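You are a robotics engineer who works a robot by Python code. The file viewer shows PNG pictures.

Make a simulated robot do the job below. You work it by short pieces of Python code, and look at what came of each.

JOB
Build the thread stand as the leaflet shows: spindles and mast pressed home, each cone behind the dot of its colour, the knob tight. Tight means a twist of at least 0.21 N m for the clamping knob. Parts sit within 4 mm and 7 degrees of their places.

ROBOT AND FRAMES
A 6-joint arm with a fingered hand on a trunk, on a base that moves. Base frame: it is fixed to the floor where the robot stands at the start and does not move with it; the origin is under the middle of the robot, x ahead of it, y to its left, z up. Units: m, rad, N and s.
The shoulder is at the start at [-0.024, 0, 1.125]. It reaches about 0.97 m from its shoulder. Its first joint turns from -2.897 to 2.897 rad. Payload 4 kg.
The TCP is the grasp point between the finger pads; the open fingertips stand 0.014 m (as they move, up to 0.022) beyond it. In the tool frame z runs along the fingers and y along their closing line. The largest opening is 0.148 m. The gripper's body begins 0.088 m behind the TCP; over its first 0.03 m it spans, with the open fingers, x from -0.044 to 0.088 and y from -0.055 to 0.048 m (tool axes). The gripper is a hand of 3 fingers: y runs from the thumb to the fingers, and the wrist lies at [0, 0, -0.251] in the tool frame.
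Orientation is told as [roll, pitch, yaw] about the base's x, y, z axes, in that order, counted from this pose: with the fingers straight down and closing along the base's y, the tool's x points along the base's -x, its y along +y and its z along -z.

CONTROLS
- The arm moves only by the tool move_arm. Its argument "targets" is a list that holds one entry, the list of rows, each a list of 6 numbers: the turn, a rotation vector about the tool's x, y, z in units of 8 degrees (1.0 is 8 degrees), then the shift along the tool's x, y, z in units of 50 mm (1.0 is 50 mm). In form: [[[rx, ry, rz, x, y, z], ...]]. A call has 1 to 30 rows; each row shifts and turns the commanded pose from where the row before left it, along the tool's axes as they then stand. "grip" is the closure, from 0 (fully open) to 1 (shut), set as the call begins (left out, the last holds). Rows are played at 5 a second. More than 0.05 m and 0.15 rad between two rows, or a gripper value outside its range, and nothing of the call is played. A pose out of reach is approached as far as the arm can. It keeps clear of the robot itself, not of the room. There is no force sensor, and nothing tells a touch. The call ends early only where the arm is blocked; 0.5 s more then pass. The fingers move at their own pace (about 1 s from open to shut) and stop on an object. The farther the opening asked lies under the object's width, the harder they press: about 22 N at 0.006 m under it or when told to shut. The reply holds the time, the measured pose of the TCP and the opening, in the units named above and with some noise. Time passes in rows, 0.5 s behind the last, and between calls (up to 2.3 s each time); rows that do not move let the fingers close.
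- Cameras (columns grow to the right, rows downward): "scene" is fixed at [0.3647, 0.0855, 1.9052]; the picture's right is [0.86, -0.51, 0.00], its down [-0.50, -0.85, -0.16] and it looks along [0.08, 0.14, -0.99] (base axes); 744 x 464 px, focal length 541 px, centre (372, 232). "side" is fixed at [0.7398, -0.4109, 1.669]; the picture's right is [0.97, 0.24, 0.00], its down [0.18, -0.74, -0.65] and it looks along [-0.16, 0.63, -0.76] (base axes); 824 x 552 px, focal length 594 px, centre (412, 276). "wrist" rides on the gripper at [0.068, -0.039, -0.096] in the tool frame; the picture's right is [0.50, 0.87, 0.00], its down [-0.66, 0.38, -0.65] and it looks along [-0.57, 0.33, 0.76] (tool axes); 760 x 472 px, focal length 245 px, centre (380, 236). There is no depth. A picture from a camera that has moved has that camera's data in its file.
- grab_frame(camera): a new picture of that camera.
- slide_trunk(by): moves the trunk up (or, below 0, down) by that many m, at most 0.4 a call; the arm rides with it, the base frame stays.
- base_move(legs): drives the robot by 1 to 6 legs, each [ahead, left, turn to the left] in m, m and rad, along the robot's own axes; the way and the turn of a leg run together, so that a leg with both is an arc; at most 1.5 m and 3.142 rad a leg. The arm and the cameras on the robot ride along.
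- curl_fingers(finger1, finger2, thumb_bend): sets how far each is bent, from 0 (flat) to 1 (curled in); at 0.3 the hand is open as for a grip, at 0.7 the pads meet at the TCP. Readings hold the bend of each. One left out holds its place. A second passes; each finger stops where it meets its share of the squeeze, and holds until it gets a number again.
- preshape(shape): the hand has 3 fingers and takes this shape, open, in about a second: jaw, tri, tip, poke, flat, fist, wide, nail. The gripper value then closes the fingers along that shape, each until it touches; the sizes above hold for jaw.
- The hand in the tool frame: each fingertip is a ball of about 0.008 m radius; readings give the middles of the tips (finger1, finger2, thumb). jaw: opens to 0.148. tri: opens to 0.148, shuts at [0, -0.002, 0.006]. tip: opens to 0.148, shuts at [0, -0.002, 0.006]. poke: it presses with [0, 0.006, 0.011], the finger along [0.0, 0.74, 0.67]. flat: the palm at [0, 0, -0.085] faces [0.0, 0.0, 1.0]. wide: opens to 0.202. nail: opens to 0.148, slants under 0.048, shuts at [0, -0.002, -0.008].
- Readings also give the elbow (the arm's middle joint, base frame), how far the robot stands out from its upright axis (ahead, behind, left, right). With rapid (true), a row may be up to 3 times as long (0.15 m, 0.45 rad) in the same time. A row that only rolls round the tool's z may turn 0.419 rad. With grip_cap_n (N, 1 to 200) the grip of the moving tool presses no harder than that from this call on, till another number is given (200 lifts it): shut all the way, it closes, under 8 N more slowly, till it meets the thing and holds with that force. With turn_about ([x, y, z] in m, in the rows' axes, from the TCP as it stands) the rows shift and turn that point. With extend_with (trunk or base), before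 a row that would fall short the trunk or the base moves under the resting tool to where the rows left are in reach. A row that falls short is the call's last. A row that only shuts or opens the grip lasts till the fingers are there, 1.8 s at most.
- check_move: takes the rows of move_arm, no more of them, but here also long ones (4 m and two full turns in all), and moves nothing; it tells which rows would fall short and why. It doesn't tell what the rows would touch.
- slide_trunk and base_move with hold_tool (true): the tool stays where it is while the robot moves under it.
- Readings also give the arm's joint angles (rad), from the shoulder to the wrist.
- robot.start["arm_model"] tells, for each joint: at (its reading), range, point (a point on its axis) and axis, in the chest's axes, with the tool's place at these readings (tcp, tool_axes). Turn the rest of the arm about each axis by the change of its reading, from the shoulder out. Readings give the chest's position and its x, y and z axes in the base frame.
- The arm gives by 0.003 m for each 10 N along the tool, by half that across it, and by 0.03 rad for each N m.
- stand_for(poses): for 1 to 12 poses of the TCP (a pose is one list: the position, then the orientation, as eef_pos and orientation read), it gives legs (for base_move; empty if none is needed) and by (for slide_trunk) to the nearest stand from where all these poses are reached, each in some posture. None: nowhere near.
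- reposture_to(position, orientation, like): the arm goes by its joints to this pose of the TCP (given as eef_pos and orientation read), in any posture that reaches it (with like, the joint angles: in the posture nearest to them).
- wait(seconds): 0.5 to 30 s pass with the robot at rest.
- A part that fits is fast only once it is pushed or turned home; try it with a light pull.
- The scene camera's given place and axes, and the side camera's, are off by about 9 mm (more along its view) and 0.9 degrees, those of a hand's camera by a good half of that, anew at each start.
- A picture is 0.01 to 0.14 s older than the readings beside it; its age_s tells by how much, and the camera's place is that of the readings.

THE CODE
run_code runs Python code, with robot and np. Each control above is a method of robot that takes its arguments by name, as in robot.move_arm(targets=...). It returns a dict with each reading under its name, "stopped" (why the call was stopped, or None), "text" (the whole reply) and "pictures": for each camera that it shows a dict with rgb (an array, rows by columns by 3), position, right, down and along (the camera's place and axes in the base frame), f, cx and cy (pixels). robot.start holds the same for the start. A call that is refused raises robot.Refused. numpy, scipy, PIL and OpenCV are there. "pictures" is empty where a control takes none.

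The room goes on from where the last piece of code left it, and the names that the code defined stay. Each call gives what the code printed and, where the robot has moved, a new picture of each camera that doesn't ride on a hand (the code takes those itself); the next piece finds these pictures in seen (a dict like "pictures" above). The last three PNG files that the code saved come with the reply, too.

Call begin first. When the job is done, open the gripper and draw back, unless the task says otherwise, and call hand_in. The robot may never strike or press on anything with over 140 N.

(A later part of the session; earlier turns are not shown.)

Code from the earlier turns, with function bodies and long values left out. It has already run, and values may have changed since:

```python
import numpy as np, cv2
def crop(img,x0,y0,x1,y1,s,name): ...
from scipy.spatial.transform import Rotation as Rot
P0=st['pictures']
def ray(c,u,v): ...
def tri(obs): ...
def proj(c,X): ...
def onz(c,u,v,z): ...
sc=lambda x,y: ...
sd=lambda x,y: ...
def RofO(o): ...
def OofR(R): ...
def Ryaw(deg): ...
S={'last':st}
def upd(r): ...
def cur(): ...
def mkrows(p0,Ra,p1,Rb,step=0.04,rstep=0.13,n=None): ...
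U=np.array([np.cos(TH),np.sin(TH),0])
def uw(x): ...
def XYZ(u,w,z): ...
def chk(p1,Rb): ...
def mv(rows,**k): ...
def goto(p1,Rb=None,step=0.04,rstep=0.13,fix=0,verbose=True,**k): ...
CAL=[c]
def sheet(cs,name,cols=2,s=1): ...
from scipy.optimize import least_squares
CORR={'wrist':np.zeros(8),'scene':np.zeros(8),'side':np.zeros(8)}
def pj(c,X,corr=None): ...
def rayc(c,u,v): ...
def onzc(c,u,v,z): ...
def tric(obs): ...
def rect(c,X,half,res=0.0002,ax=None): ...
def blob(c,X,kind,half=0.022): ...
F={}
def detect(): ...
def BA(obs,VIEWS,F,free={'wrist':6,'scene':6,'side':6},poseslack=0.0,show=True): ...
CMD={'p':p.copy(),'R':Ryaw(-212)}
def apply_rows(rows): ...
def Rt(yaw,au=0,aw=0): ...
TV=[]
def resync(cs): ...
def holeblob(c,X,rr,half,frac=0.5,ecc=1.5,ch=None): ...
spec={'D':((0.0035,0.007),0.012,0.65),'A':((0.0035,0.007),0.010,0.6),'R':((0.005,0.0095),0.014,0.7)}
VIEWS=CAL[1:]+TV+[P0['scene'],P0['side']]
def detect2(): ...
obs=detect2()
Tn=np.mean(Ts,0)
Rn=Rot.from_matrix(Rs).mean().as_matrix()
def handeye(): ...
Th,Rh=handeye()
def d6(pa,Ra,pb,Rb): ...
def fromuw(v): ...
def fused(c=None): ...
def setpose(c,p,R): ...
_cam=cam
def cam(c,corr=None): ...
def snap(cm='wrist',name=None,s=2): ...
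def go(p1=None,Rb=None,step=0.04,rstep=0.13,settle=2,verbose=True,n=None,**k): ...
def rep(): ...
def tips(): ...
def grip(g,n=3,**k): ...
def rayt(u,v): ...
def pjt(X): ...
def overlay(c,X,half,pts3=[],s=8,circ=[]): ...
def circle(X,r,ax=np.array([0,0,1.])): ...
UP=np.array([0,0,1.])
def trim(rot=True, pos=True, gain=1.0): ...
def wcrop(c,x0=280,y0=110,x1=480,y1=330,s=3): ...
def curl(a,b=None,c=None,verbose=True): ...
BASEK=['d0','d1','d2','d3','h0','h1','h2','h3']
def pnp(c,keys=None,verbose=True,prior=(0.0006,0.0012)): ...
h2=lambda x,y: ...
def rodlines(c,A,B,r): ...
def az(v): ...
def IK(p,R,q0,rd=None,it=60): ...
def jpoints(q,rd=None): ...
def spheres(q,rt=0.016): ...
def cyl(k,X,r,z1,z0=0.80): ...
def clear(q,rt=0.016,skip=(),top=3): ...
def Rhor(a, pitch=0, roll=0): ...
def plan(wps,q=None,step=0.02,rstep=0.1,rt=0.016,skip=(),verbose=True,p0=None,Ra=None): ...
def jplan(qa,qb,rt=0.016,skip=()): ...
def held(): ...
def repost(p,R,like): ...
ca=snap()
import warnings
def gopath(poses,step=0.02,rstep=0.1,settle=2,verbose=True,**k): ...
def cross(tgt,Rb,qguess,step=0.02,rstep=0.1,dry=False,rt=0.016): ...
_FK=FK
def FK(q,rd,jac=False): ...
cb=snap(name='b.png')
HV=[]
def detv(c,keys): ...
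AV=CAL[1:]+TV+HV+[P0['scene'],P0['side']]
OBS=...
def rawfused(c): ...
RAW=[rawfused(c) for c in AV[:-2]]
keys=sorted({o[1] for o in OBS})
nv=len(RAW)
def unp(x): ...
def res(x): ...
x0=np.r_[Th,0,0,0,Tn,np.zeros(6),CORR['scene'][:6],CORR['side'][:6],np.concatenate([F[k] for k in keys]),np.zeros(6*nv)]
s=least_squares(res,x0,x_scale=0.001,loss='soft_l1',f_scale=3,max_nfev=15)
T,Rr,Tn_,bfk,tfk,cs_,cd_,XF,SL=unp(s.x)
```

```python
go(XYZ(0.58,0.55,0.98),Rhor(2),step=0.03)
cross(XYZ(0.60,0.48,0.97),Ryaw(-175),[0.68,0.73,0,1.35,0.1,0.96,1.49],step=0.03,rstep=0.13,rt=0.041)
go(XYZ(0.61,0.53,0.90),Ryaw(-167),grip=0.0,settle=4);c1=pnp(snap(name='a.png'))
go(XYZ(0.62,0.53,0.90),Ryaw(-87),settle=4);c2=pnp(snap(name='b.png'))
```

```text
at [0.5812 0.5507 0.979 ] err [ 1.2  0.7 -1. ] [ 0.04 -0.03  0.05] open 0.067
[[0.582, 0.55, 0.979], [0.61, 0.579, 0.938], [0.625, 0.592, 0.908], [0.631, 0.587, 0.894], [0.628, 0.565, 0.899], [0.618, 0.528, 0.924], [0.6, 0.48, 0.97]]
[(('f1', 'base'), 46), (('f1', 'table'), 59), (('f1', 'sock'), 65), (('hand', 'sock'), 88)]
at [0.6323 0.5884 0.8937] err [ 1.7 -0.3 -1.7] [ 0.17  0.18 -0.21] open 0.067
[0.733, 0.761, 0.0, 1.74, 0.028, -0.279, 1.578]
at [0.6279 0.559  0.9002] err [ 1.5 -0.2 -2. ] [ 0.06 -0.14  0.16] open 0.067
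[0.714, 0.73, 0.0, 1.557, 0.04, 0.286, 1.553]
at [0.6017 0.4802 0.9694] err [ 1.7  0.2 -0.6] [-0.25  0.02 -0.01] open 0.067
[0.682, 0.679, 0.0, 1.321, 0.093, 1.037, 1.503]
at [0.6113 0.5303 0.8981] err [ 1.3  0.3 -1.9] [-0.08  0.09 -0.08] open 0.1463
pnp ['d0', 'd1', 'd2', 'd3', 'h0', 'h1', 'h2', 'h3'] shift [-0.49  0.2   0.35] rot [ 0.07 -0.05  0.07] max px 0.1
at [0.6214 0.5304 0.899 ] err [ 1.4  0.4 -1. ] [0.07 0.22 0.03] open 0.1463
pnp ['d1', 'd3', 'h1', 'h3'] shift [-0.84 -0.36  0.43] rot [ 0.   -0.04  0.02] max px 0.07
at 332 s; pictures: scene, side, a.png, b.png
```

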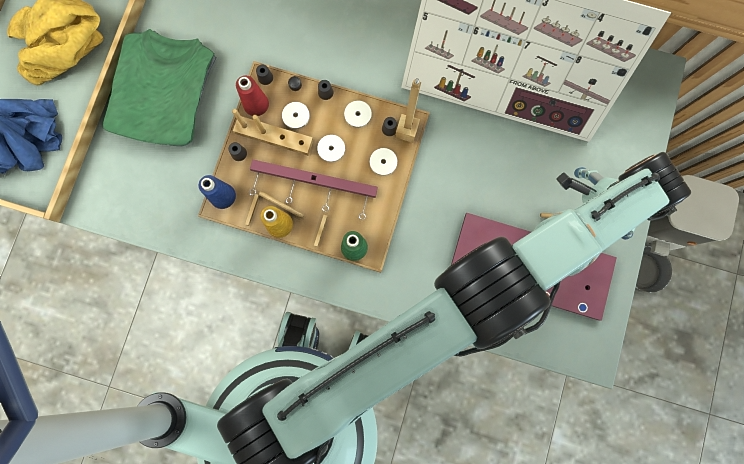

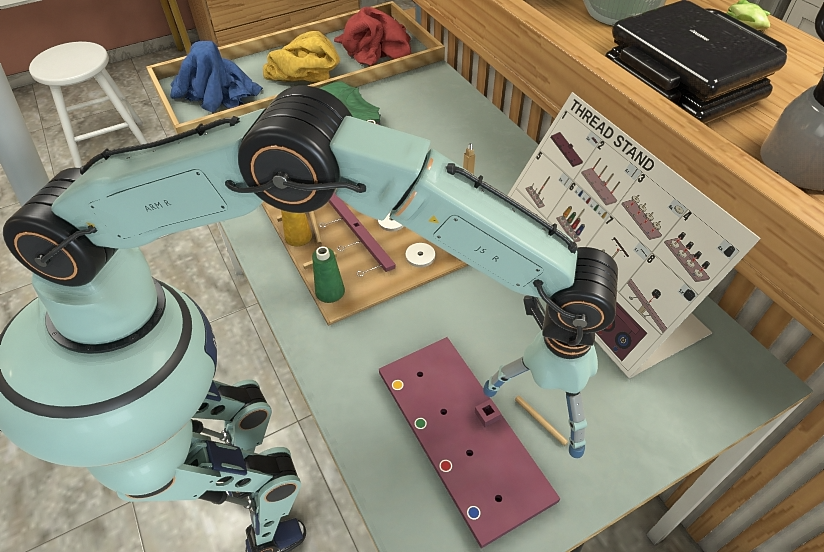

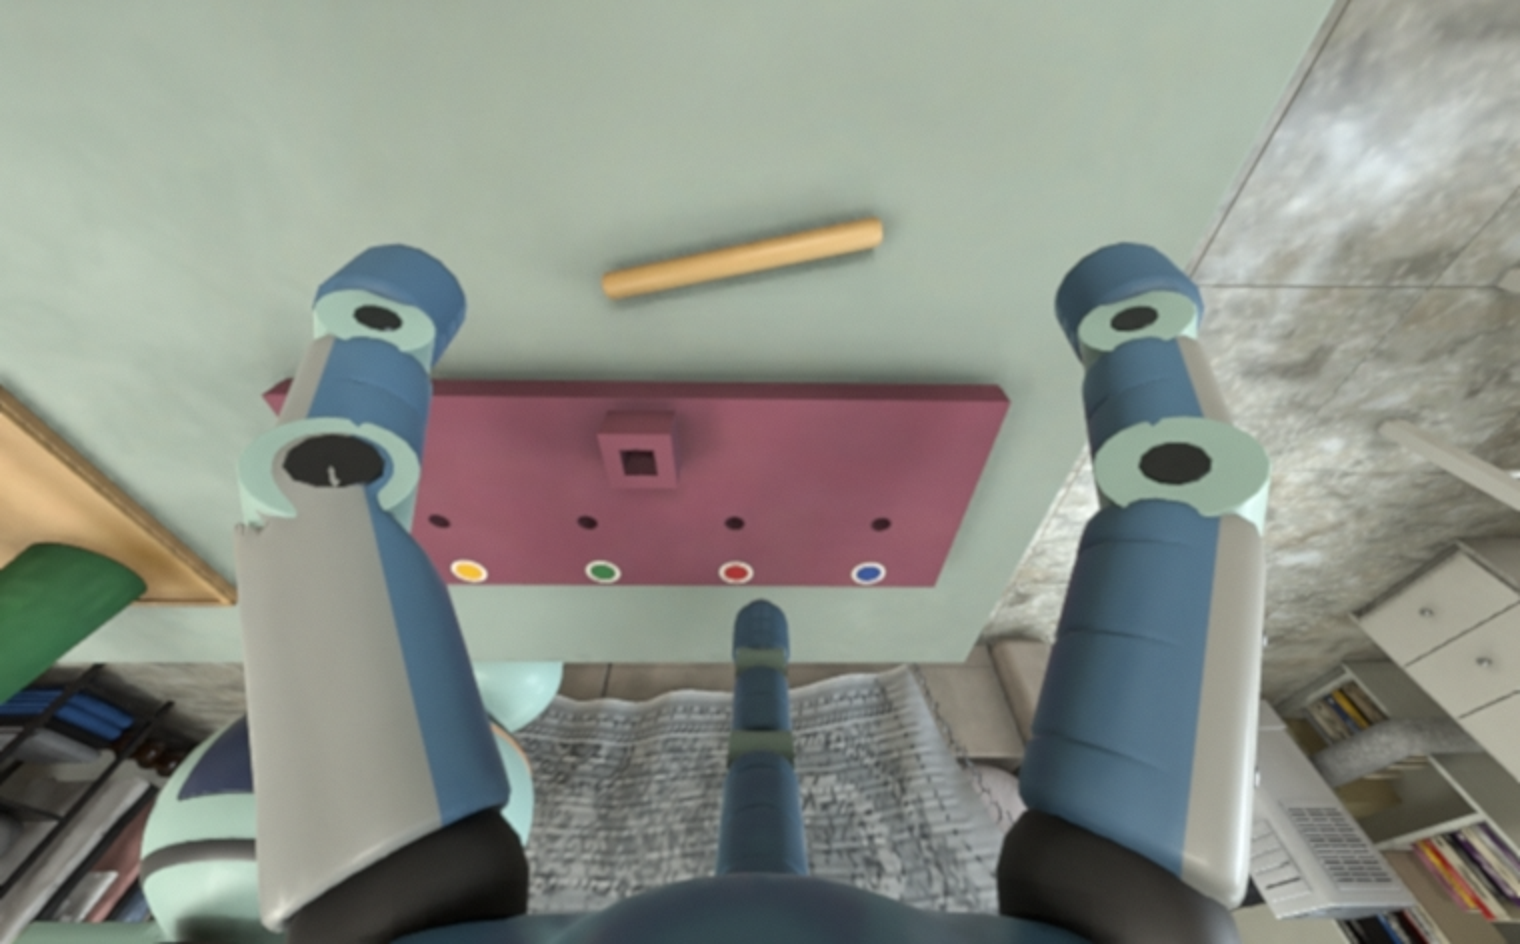

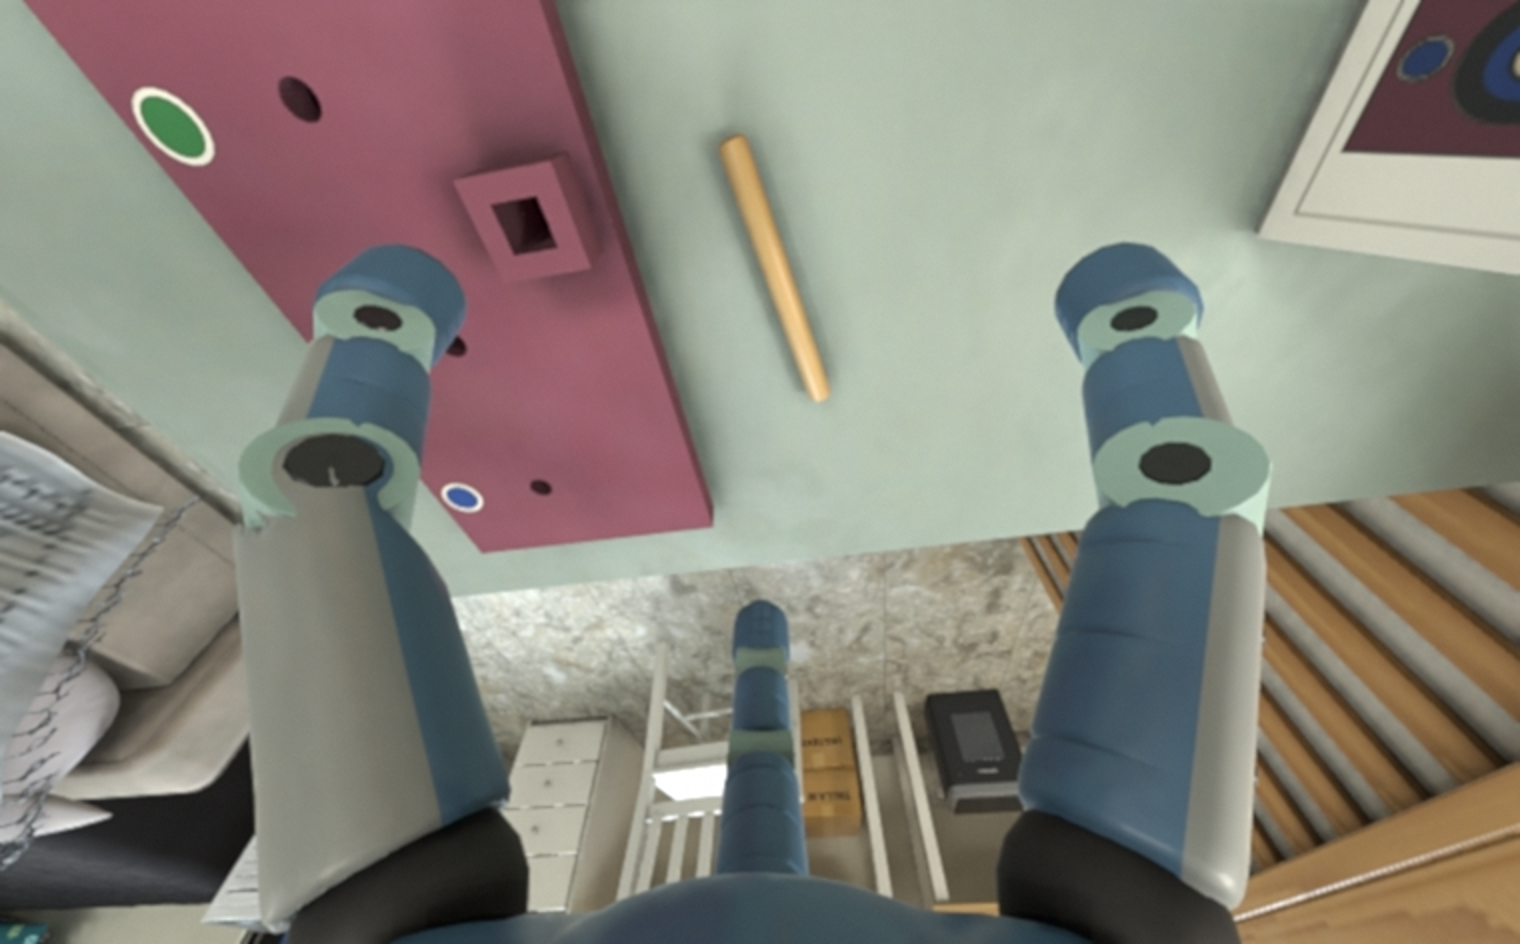

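```python
trim(gain=0.8)
Ea,e=tric([(c1,*h2(881,232)),(c2,*h2(820,398))]);print(uw(Ea),e)
Eb,e=tric([(c1,*h2(604,286)),(c2,*h2(733,139))]);print(uw(Eb),e,np.linalg.norm(Ea-Eb))
dv=(Eb-Ea);dv[2]=0;dv/=np.linalg.norm(dv);Rg=Ryaw(az(dv));print(az(dv))
G=Ea+dv*0.025;G[2]=0;G=G+Rg[:,1]*0.0045
upd(robot.preshape(shape='nail'))
go(G+UP*0.88,Ryaw(-160),grip=0.78);go(G+UP*0.86,Rg)
go(G+UP*0.825,step=0.02);c=pnp(snap());print(d6(*c['tool'],CMD['p'],CMD['R']));trim(gain=0.7);go(G+UP*0.82,Rg)
def feel(z0,z1,dz=0.001,thr=1.3):
    P=CMD['p'].copy()
    for z in np.arange(z0,z1-1e-6,-dz):
        P[2]=z;go(P.copy(),step=0.005,verbose=False);p,R=fused();d=d6(p,R,CMD['p'],CMD['R'])
        print(round(z,4),np.round(d,1),S['last']['opening'])
        if d[2]>thr: return True
    return False
feel(0.814,0.798)
c=snap(name='a.png');print(held())
```

```text
[0.6409 0.5739 0.8071] [0.13 0.13]
[0.6223 0.471  0.8084] [0. 0.] 0.10458777030673576
143.2573259733092
at [0.6315 0.55   0.8801] err [-0.6 -0.2  0.1] [ 0.23 -0.11 -0.04] open 0.0326
at [0.6312 0.5507 0.8598] err [-0.8  0.6 -0.2] [ 0.06 -0.21  0.07] open 0.0327
at [0.632  0.5501 0.8252] err [-0.   0.   0.2] [ 0.09 -0.19  0.18] open 0.0327
pnp ['h1', 'h2'] shift [-0.37 -0.24  0.42] rot [ 0.02 -0.01  0.01] max px 0.02
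[-0.9276 -0.3021  0.7968  0.0895 -0.2538  0.1866]
at [0.6328 0.5503 0.8196] err [ 0.8  0.1 -0.4] [ 0.02 -0.21  0.2 ] open 0.0327
0.814 [-0.  -0.5 -0.7  0.1 -0.3  0.1] 0.0327
0.813 [ 0.  -0.2 -0.7  0.1 -0.2  0.1] 0.0327
0.812 [-0.4  0.3 -0.8  0.1 -0.2  0.1] 0.0327
0.811 [-0.4 -0.1 -1.   0.1 -0.3  0.1] 0.0327
0.81 [-0.4 -0.2 -0.9  0.1 -0.2  0.1] 0.0327
0.809 [ 0.4 -0.6 -1.2  0.1 -0.2  0.2] 0.0327
0.808 [ 0.1 -0.5 -0.5  0.1 -0.2  0.2] 0.0327
0.807 [ 0.5 -0.8 -0.5  0.1 -0.2  0.2] 0.0327
0.806 [ 0.6 -0.1 -0.3  0.1 -0.2  0.2] 0.0327
0.805 [ 0.3 -0.5 -0.5  0.1 -0.2  0.2] 0.0327
0.804 [-0.7  0.7 -0.2  0.1 -0.2  0.1] 0.0327
0.803 [ 0.7 -0.3  0.4  0.  -0.2  0.2] 0.0327
0.802 [-0.3 -0.2  0.3  0.1 -0.2  0.2] 0.0327
0.801 [ 0.2 -0.3  0.1  0.  -0.2  0.2] 0.0327
0.8 [-0.2  0.2 -0.3  0.1 -0.2  0.2] 0.0327
0.799 [-0.5 -0.3 -0.2  0.1 -0.2  0.2] 0.0326
0.798 [-0.5 -0.3  0.8  0.1 -0.2  0.2] 0.0326
(0.0326, [[21.6, 11.1, -8.2], [-20.6, 12.5, -7.8], [0.0, -23.5, -8.2]])
at 352 s; pictures: scene, side, a.png
```

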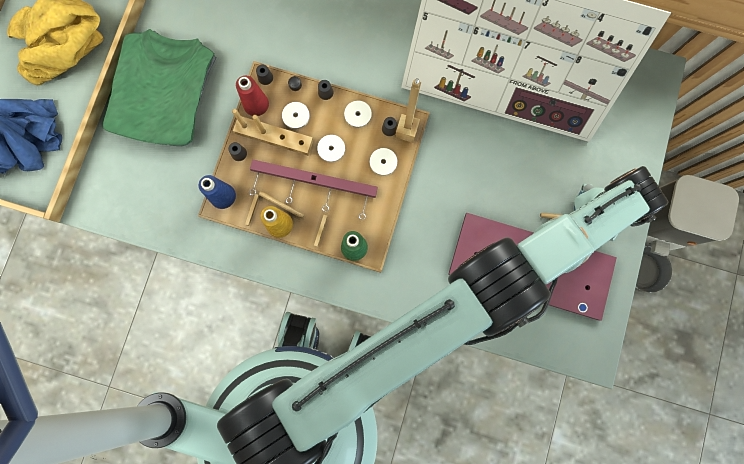

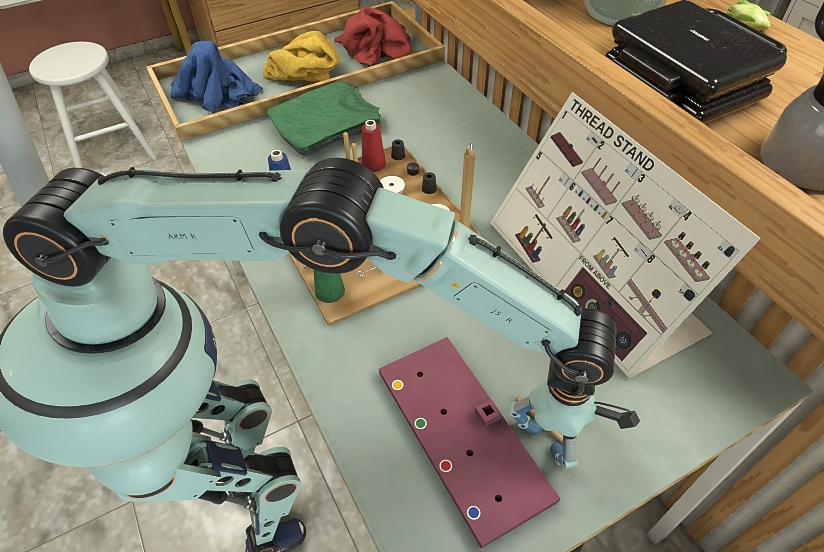

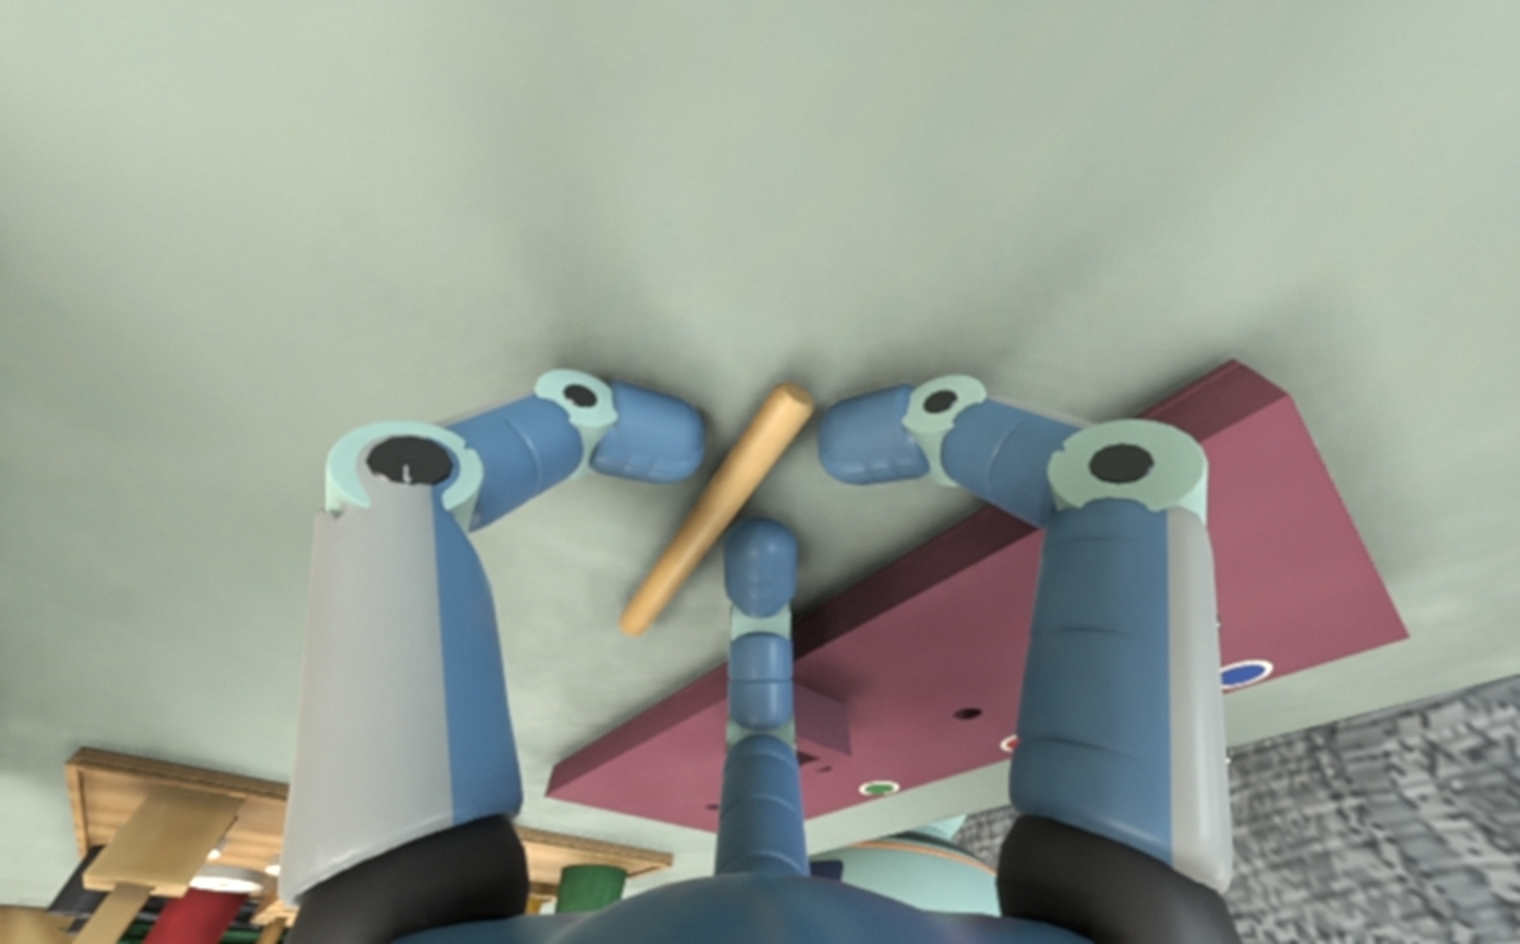

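```python
feel(0.797,0.795,thr=1.5)
z=fused()[0][2];P=CMD['p'].copy();P[2]=z-0.0007;go(P);print(z)
cs=[snap()]
grip(1.0,n=8,grip_cap_n=5);rep();cs.append(snap())
go(P+UP*0.004,step=0.002);cs.append(snap());print(held())
go(P+UP*0.012,step=0.004);cs.append(snap());print(held())
sheet([wcrop(c,300,170,460,330,3) for c in cs],'a.png',cols=4)
```

```text
0.797 [ 0.2 -0.4  1.1  0.1 -0.2  0.2] 0.0328
0.796 [-0.3 -0.3  1.7  0.1 -0.2  0.2] 0.0334
at [0.6322 0.5496 0.7984] err [ 0.2 -0.5  1.4] [ 0.11 -0.13  0.08] open 0.0327
0.7976972814674412
grip 1.0 open 0.0085 bend [0.74, 0.74, 0.58] tips [[7.2, 3.1, -8.1], [-6.7, 3.8, -8.1], [-0.4, -16.5, -8.5]]
at [0.6324 0.5501 0.7985] err [ 0.4 -0.   1.5] [ 0.03 -0.19  0.2 ] open 0.0085
at [0.6321 0.5497 0.8004] err [ 0.1 -0.4 -0.6] [ 0.12 -0.28  0.17] open 0.0076
(0.0076, [[7.2, 3.1, -8.1], [-6.7, 3.8, -8.1], [-0.4, -16.5, -8.5]])
at [0.6317 0.5505 0.8089] err [-0.3  0.4 -0.1] [ 0.1  -0.24  0.12] open 0.0076
(0.0076, [[7.2, 3.1, -8.1], [-6.7, 3.8, -8.1], [-0.4, -16.5, -8.5]])
at 358 s; pictures: scene, side, a.png
```

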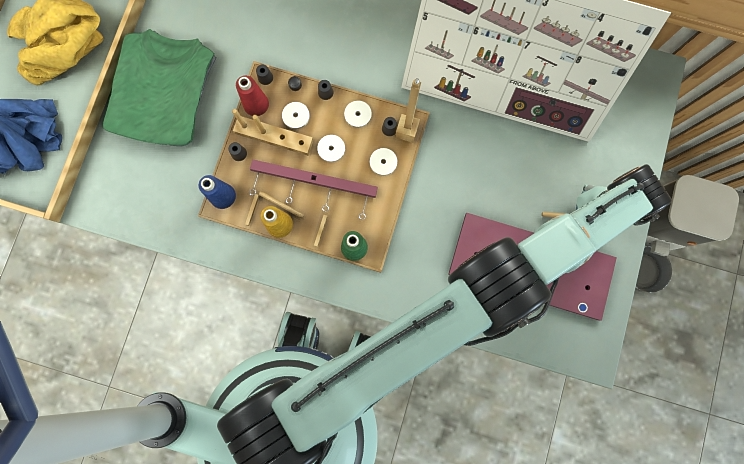

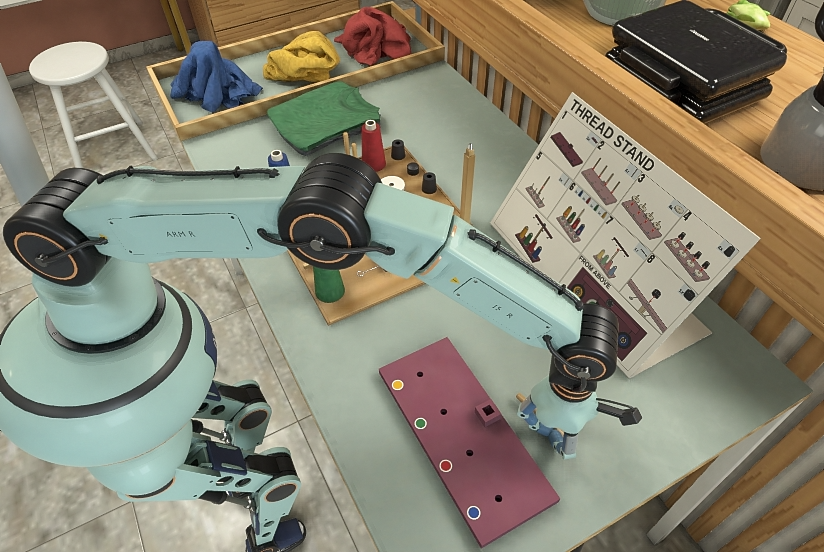

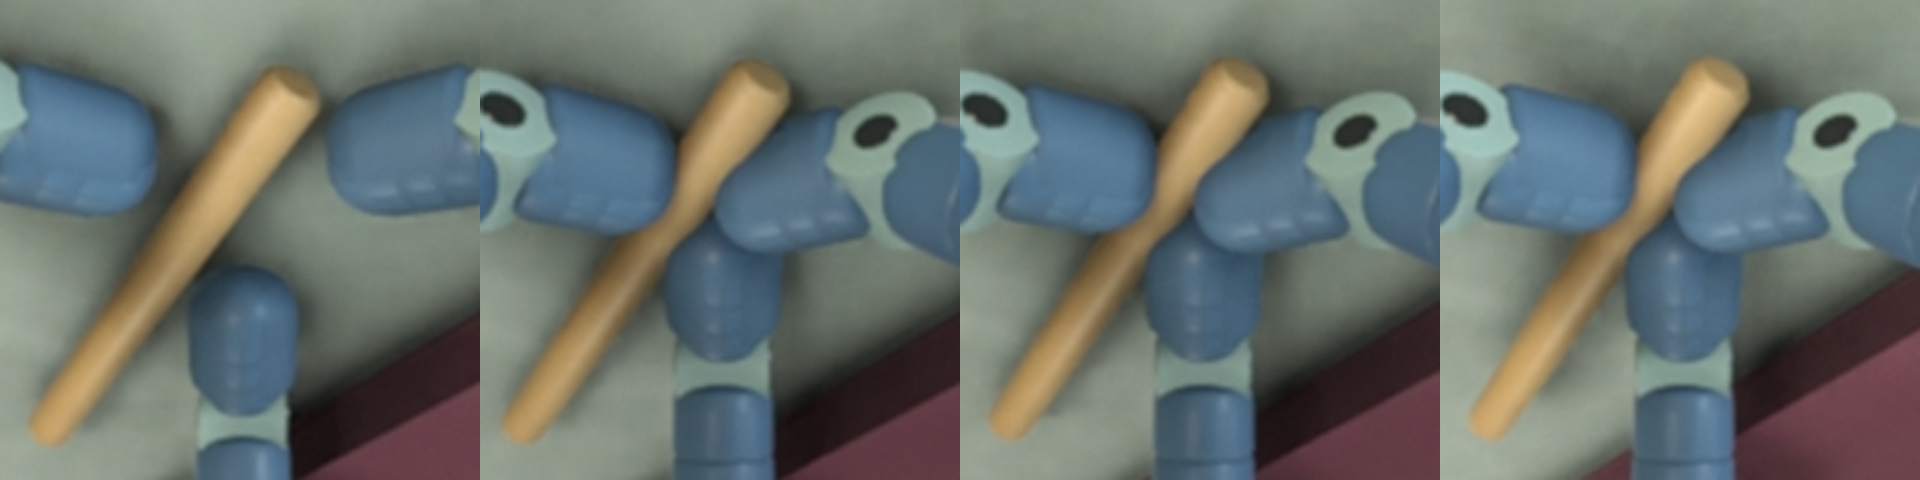

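```python
cs=[]
def look(): cs.append(snap());print(held())
go(XYZ(0.64,0.54,0.84),step=0.008);look()
go(XYZ(0.66,0.50,0.85),Ryaw(-172),step=0.01,rstep=0.06);look()
go(XYZ(0.67,0.50,0.875),Rhor(8,70),step=0.01,rstep=0.05);look();print(S['last']['joint angles'])
go(XYZ(0.68,0.50,0.89),Rhor(8,60),step=0.01,rstep=0.05);look();print(S['last']['joint angles'])
sheet([wcrop(c,300,170,460,330,3) for c in cs],'a.png',cols=4)
```

```text
at [0.6394 0.5401 0.8404] err [-0.6  0.1  0.4] [ 0.09 -0.21  0.13] open 0.0076
(0.0076, [[7.2, 3.1, -8.1], [-6.7, 3.8, -8.1], [-0.4, -16.5, -8.5]])
at [0.66   0.5007 0.8492] err [-0.   0.7 -0.8] [-0.12 -0.14 -0.05] open 0.0076
(0.0076, [[7.2, 3.1, -8.1], [-6.7, 3.8, -8.1], [-0.4, -16.5, -8.5]])
at [0.6695 0.5008 0.8745] err [-0.5  0.8 -0.5] [-0.09 -0.04 -0.15] open 0.0076
(0.0076, [[7.2, 3.1, -8.1], [-6.7, 3.8, -8.1], [-0.4, -16.5, -8.5]])
[0.632, 0.794, 0.0, 1.452, 0.182, 0.445, 1.414]
at [0.6795 0.5005 0.8899] err [-0.5  0.5 -0.1] [-0.21 -0.12 -0.11] open 0.0076
(0.0076, [[7.2, 3.1, -8.1], [-6.7, 3.8, -8.1], [-0.4, -16.5, -8.5]])
[0.621, 0.733, 0.0, 1.595, 0.361, 0.192, 1.244]
at 366 s; pictures: scene, side, a.png
```

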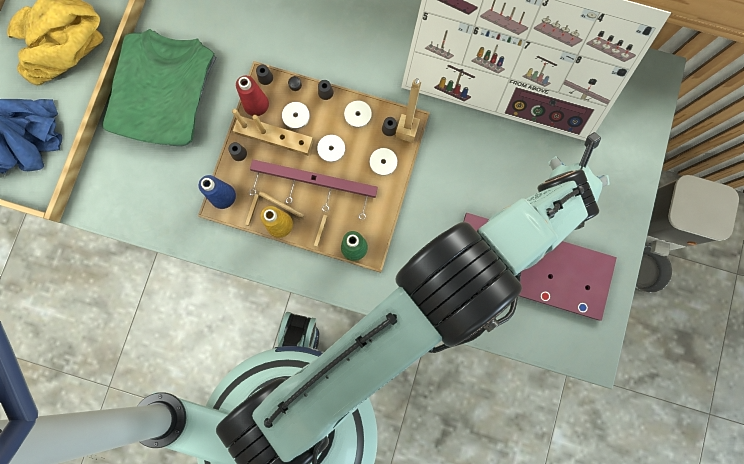

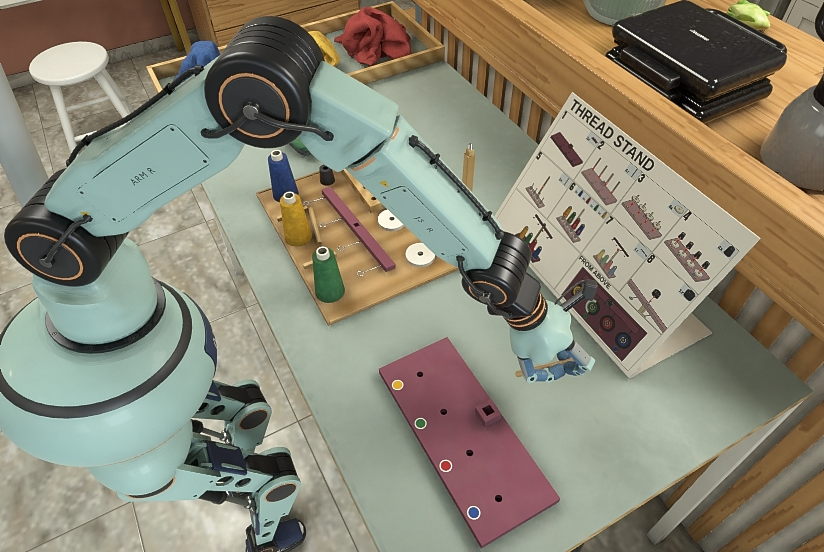

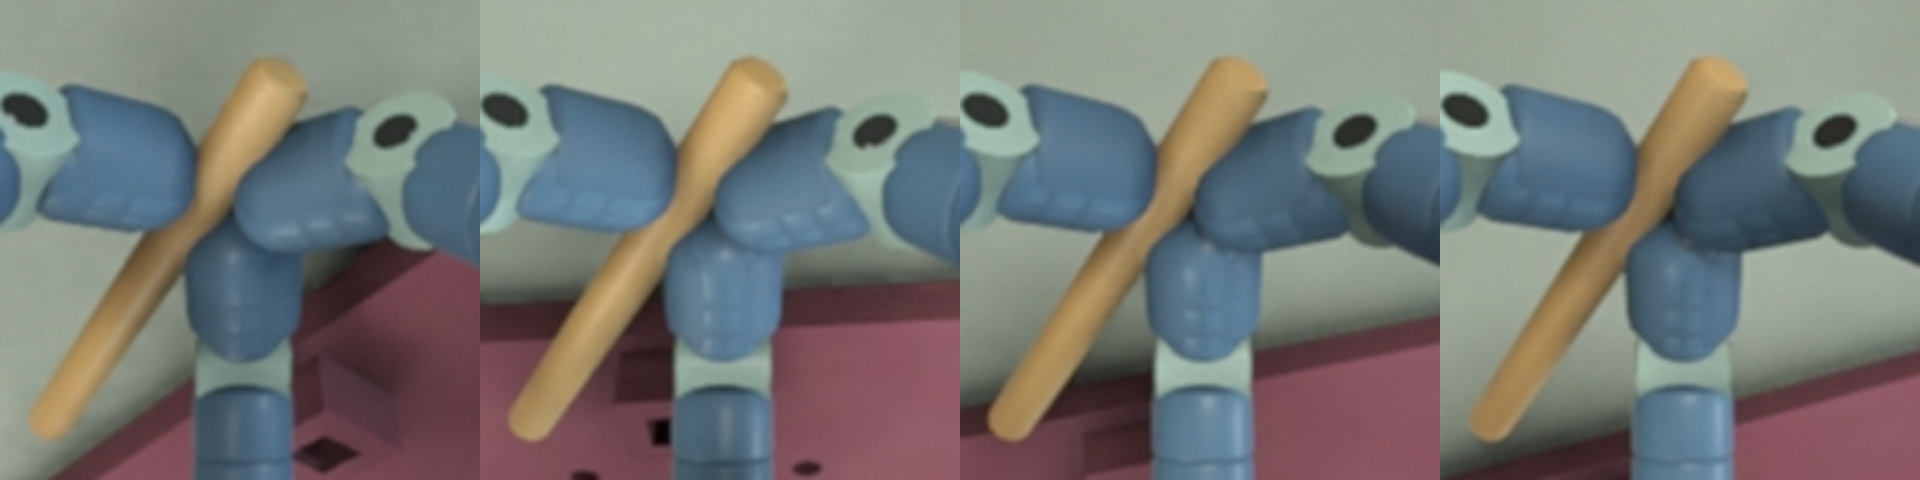

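```python
cs=[]
tgt=XYZ(0.68,0.52,0.90);qb,e=IK(tgt,Rhor(6,40),[0.63,0.7,0,1.8,0,-0.3,1.6]);print(qb,e);jplan(np.array(S['last']['joint angles']),qb)
repost(tgt,Rhor(6,40),qb);look()
plan([(XYZ(0.67,0.54,0.905),Rhor(4,25)),(XYZ(0.65,0.56,0.92),Rhor(2,10)),(XYZ(0.63,0.57,0.93),Rhor(2,0))])
for X,Rr in [(XYZ(0.67,0.54,0.905),Rhor(4,25)),(XYZ(0.65,0.56,0.92),Rhor(2,10)),(XYZ(0.63,0.57,0.93),Rhor(2,0))]:
    if S['last']['opening']<0.004: break
    go(X,Rr,step=0.01,rstep=0.05);look()
sheet([wcrop(c,300,170,460,330,3) for c in cs],'a.png',cols=4)
```

```text
[ 0.6387  0.7325  0.      1.8028 -0.1268 -0.3771  1.7527] 3.717125782367133e-08
[[0.68, 0.499, 0.89], [0.676, 0.511, 0.889], [0.673, 0.52, 0.889], [0.672, 0.525, 0.891], [0.674, 0.527, 0.893], [0.676, 0.526, 0.897], [0.68, 0.52, 0.9]]
[(('f1', 'sock'), 60), (('f1', 'table'), 68), (('f1', 'base'), 74), (('f2', 'table'), 75)]
Traceback (most recent call last):
  File "code50", line 4, in <module>
    repost(tgt,Rhor(6,40),qb);look()
    ~~~~~~^^^^^^^^^^^^^^^^^^^
  File "code42", line 5, in repost
    r=upd(robot.reposture_to(position=[float(x) for x in p],orientation=[float(x) for x in OofR(R)],like=[float(x) for x in like]))
          ~~~~~~~~~~~~~~~~~~^^^^^^^^^^^^^^^^^^^^^^^^^^^^^^^^^^^^^^^^^^^^^^^^^^^^^^^^^^^^^^^^^^^^^^^^^^^^^^^^^^^^^^^^^^^^^^^^^^^^^^
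Refused: it found no way there; nothing moved
at 366 s; pictures: scene, side
```

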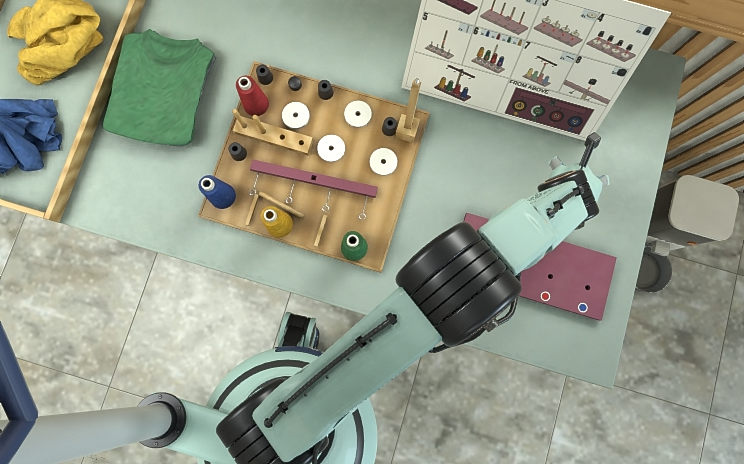

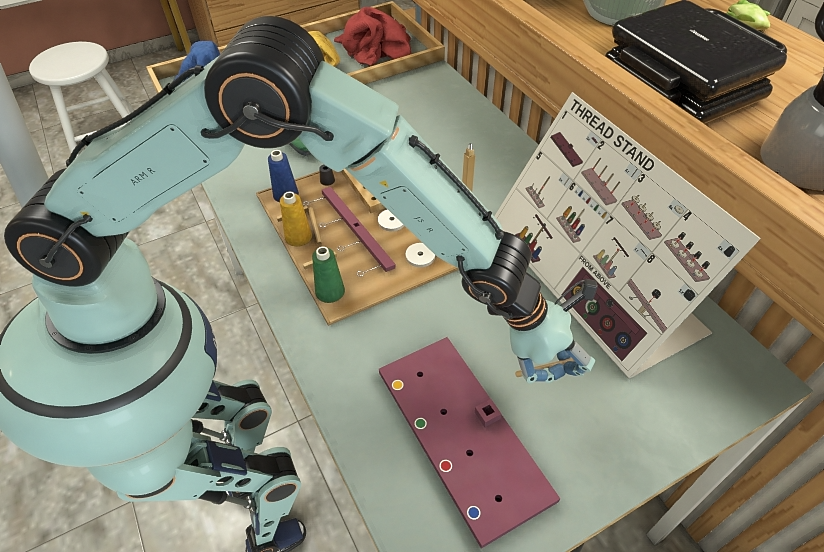

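```python
cs=[]
qA=np.array([0.714,0.70,0,1.55,0.04,0.30,1.555]);qB=np.array([0.737,0.735,0,1.73,0.003,-0.28,1.595])
pA,RA=FK(qA,S['last']);pB,RB=FK(qB,S['last']);print(uw(pA),uw(pB));plan([(pA,RA)])
go(pA,RA,step=0.01,rstep=0.05);look();print(S['last']['joint angles'])
repost(pB,RB,qB);look()
plan([(XYZ(0.64,0.58,0.915),Rhor(2,25)),(XYZ(0.63,0.57,0.93),Rhor(2,0))])
for X,Rr in [(XYZ(0.64,0.58,0.915),Rhor(2,25)),(XYZ(0.63,0.57,0.93),Rhor(2,0))]:
    if S['last']['opening']<0.004: break
    go(X,Rr,step=0.01,rstep=0.05);look()
sheet([wcrop(c,300,170,460,330,3) for c in cs],'a.png',cols=4)
```

```text
[0.6345 0.561  0.9213] [0.641  0.5939 0.9161]
[0.634 0.561 0.921] q [0.71 0.7  1.55 0.04 0.3  1.56] ikerr 0.0 dq 0.08 [(('f1', 'sock'), 71), (('f1', 'table'), 76), (('f2', 'table'), 83)]
at [0.6344 0.5612 0.9213] err [-0.1  0.2  0. ] [-0.37  0.12 -0.22] open 0.0076
(0.0076, [[7.2, 3.1, -8.1], [-6.7, 3.8, -8.1], [-0.4, -16.5, -8.5]])
[0.71, 0.698, 0.0, 1.555, 0.014, 0.291, 1.585]
at [0.6423 0.5949 0.9156] err [ 1.4  0.4 -0.5] [-0.05 -0.01 -0.25] open 0.0074
[0.733, 0.738, 0.0, 1.723, 0.031, -0.276, 1.573]
(0.0074, [[7.2, 3.1, -8.1], [-6.7, 3.8, -8.1], [-0.4, -16.5, -8.5]])
[0.64  0.58  0.915] q [ 0.75  0.8   1.88 -0.1  -0.77  1.71] ikerr 0.0 dq 0.17 [(('f1', 'base'), 66), (('f1', 'sock'), 72), (('f1', 'table'), 83)]
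[0.63 0.57 0.93] q [ 0.73  0.99  1.91 -0.02 -1.42  1.66] ikerr 0.0 dq 0.14 [(('hand', 'sock'), 47), (('f1', 'sock'), 48), (('wrist', 'base'), 51)]
at [0.6422 0.58   0.914 ] err [ 2.2  0.  -1. ] [ 0.05 -0.09  0.01] open 0.0074
(0.0074, [[7.2, 3.1, -8.1], [-6.7, 3.8, -8.1], [-0.4, -16.5, -8.5]])
at [0.6306 0.5705 0.9284] err [ 0.6  0.5 -1.6] [-0.06 -0.16 -0.11] open 0.0074
(0.0074, [[7.2, 3.1, -8.1], [-6.7, 3.8, -8.1], [-0.4, -16.5, -8.5]])
at 373 s; pictures: scene, side, a.png
```

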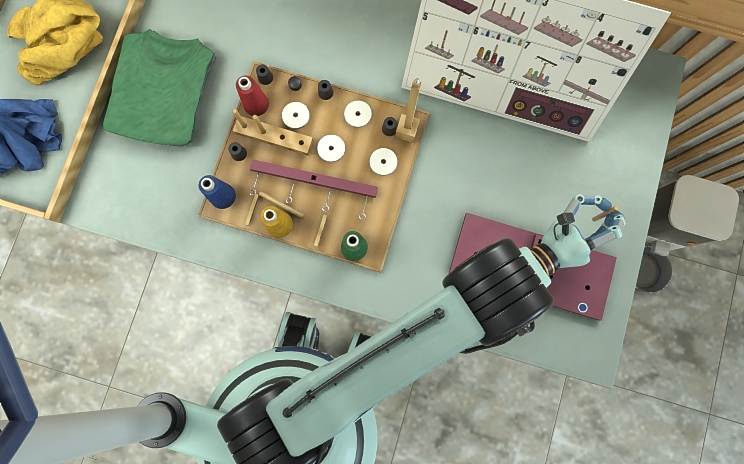

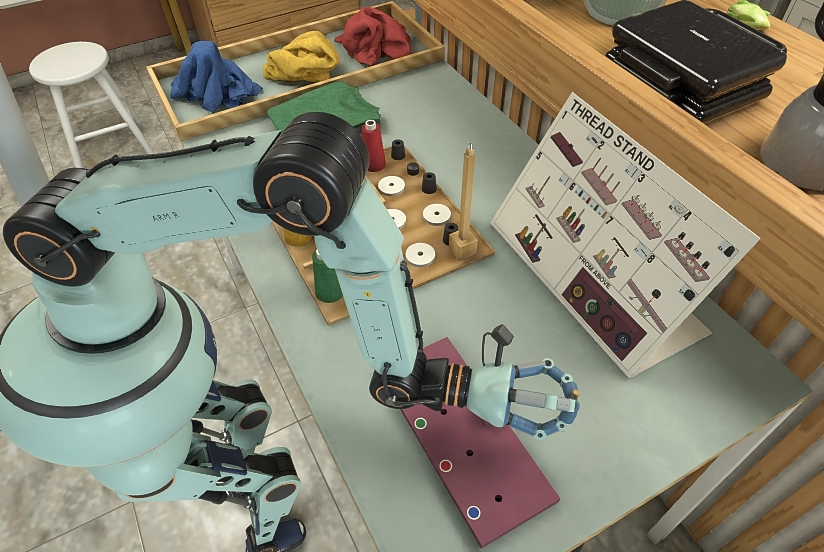

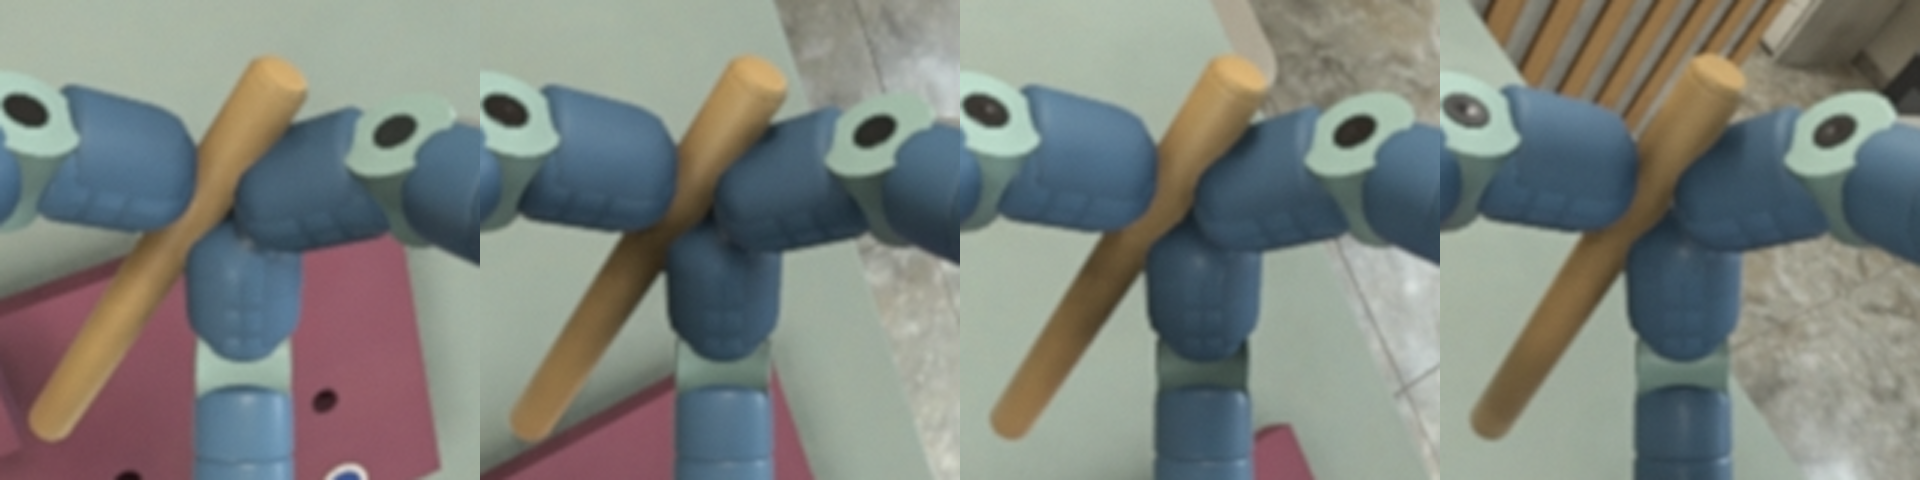

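```python
RA_=np.array([0.025,-0.0065,-0.008]);RB_=np.array([-0.080,-0.0065,-0.008])
Rr=Rhor(10);X=F['h3']+UP*0.015-Rr@RB_
plan([(X+UP*0.015,Rr),(X,Rr)])
go(X+UP*0.015,Rr,step=0.01,rstep=0.05);go(X,step=0.005,settle=3);print(held())
c=pnp(snap());s1=snap('scene');s2=snap('side')
p,R=c['tool'];A=p+R@RA_;B=p+R@RB_
sheet([overlay(c,(A+B)/2-UP*0.01,90,rodlines(c,A,B,0.0049)+[circle(F['h3'],0.0052)],s=5),overlay(s1,(A+B)/2,45,rodlines(s1,A,B,0.0049)+[circle(F['h3'],0.0052)],s=10)],'a.png')
sheet([overlay(s2,(A+B)/2,45,rodlines(s2,A,B,0.0049)+[circle(F['h3'],0.0052)],s=10)],'b.png',cols=1)
```

```text
[0.502 0.605 0.927] q [ 1.09  1.01  2.02 -0.51 -1.58  1.7 ] ikerr 0.0 dq 0.07 [(('hand', 'sock'), 49), (('wrist', 'base'), 53), (('f1', 'sock'), 54)]
[0.502 0.605 0.912] q [ 1.08  1.05  1.99 -0.51 -1.6   1.69] ikerr 0.0 dq 0.04 [(('f1', 'base'), 42), (('wrist', 'table'), 55), (('f1', 'table'), 59)]
at [0.5029 0.6054 0.9263] err [ 1.   0.7 -1. ] [-0.24  0.34  0.03] open 0.0074
at [0.5035 0.6054 0.9107] err [ 1.7  0.7 -1.6] [-0.27  0.34  0.06] open 0.0074
(0.0074, [[7.2, 3.1, -8.1], [-6.7, 3.8, -8.1], [-0.4, -16.5, -8.5]])
pnp ['d3', 'h3'] shift [-0.32 -0.06  1.67] rot [ 0. -0. -0.] max px 0.05
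at 378 s; pictures: scene, side, a.png, b.png
```

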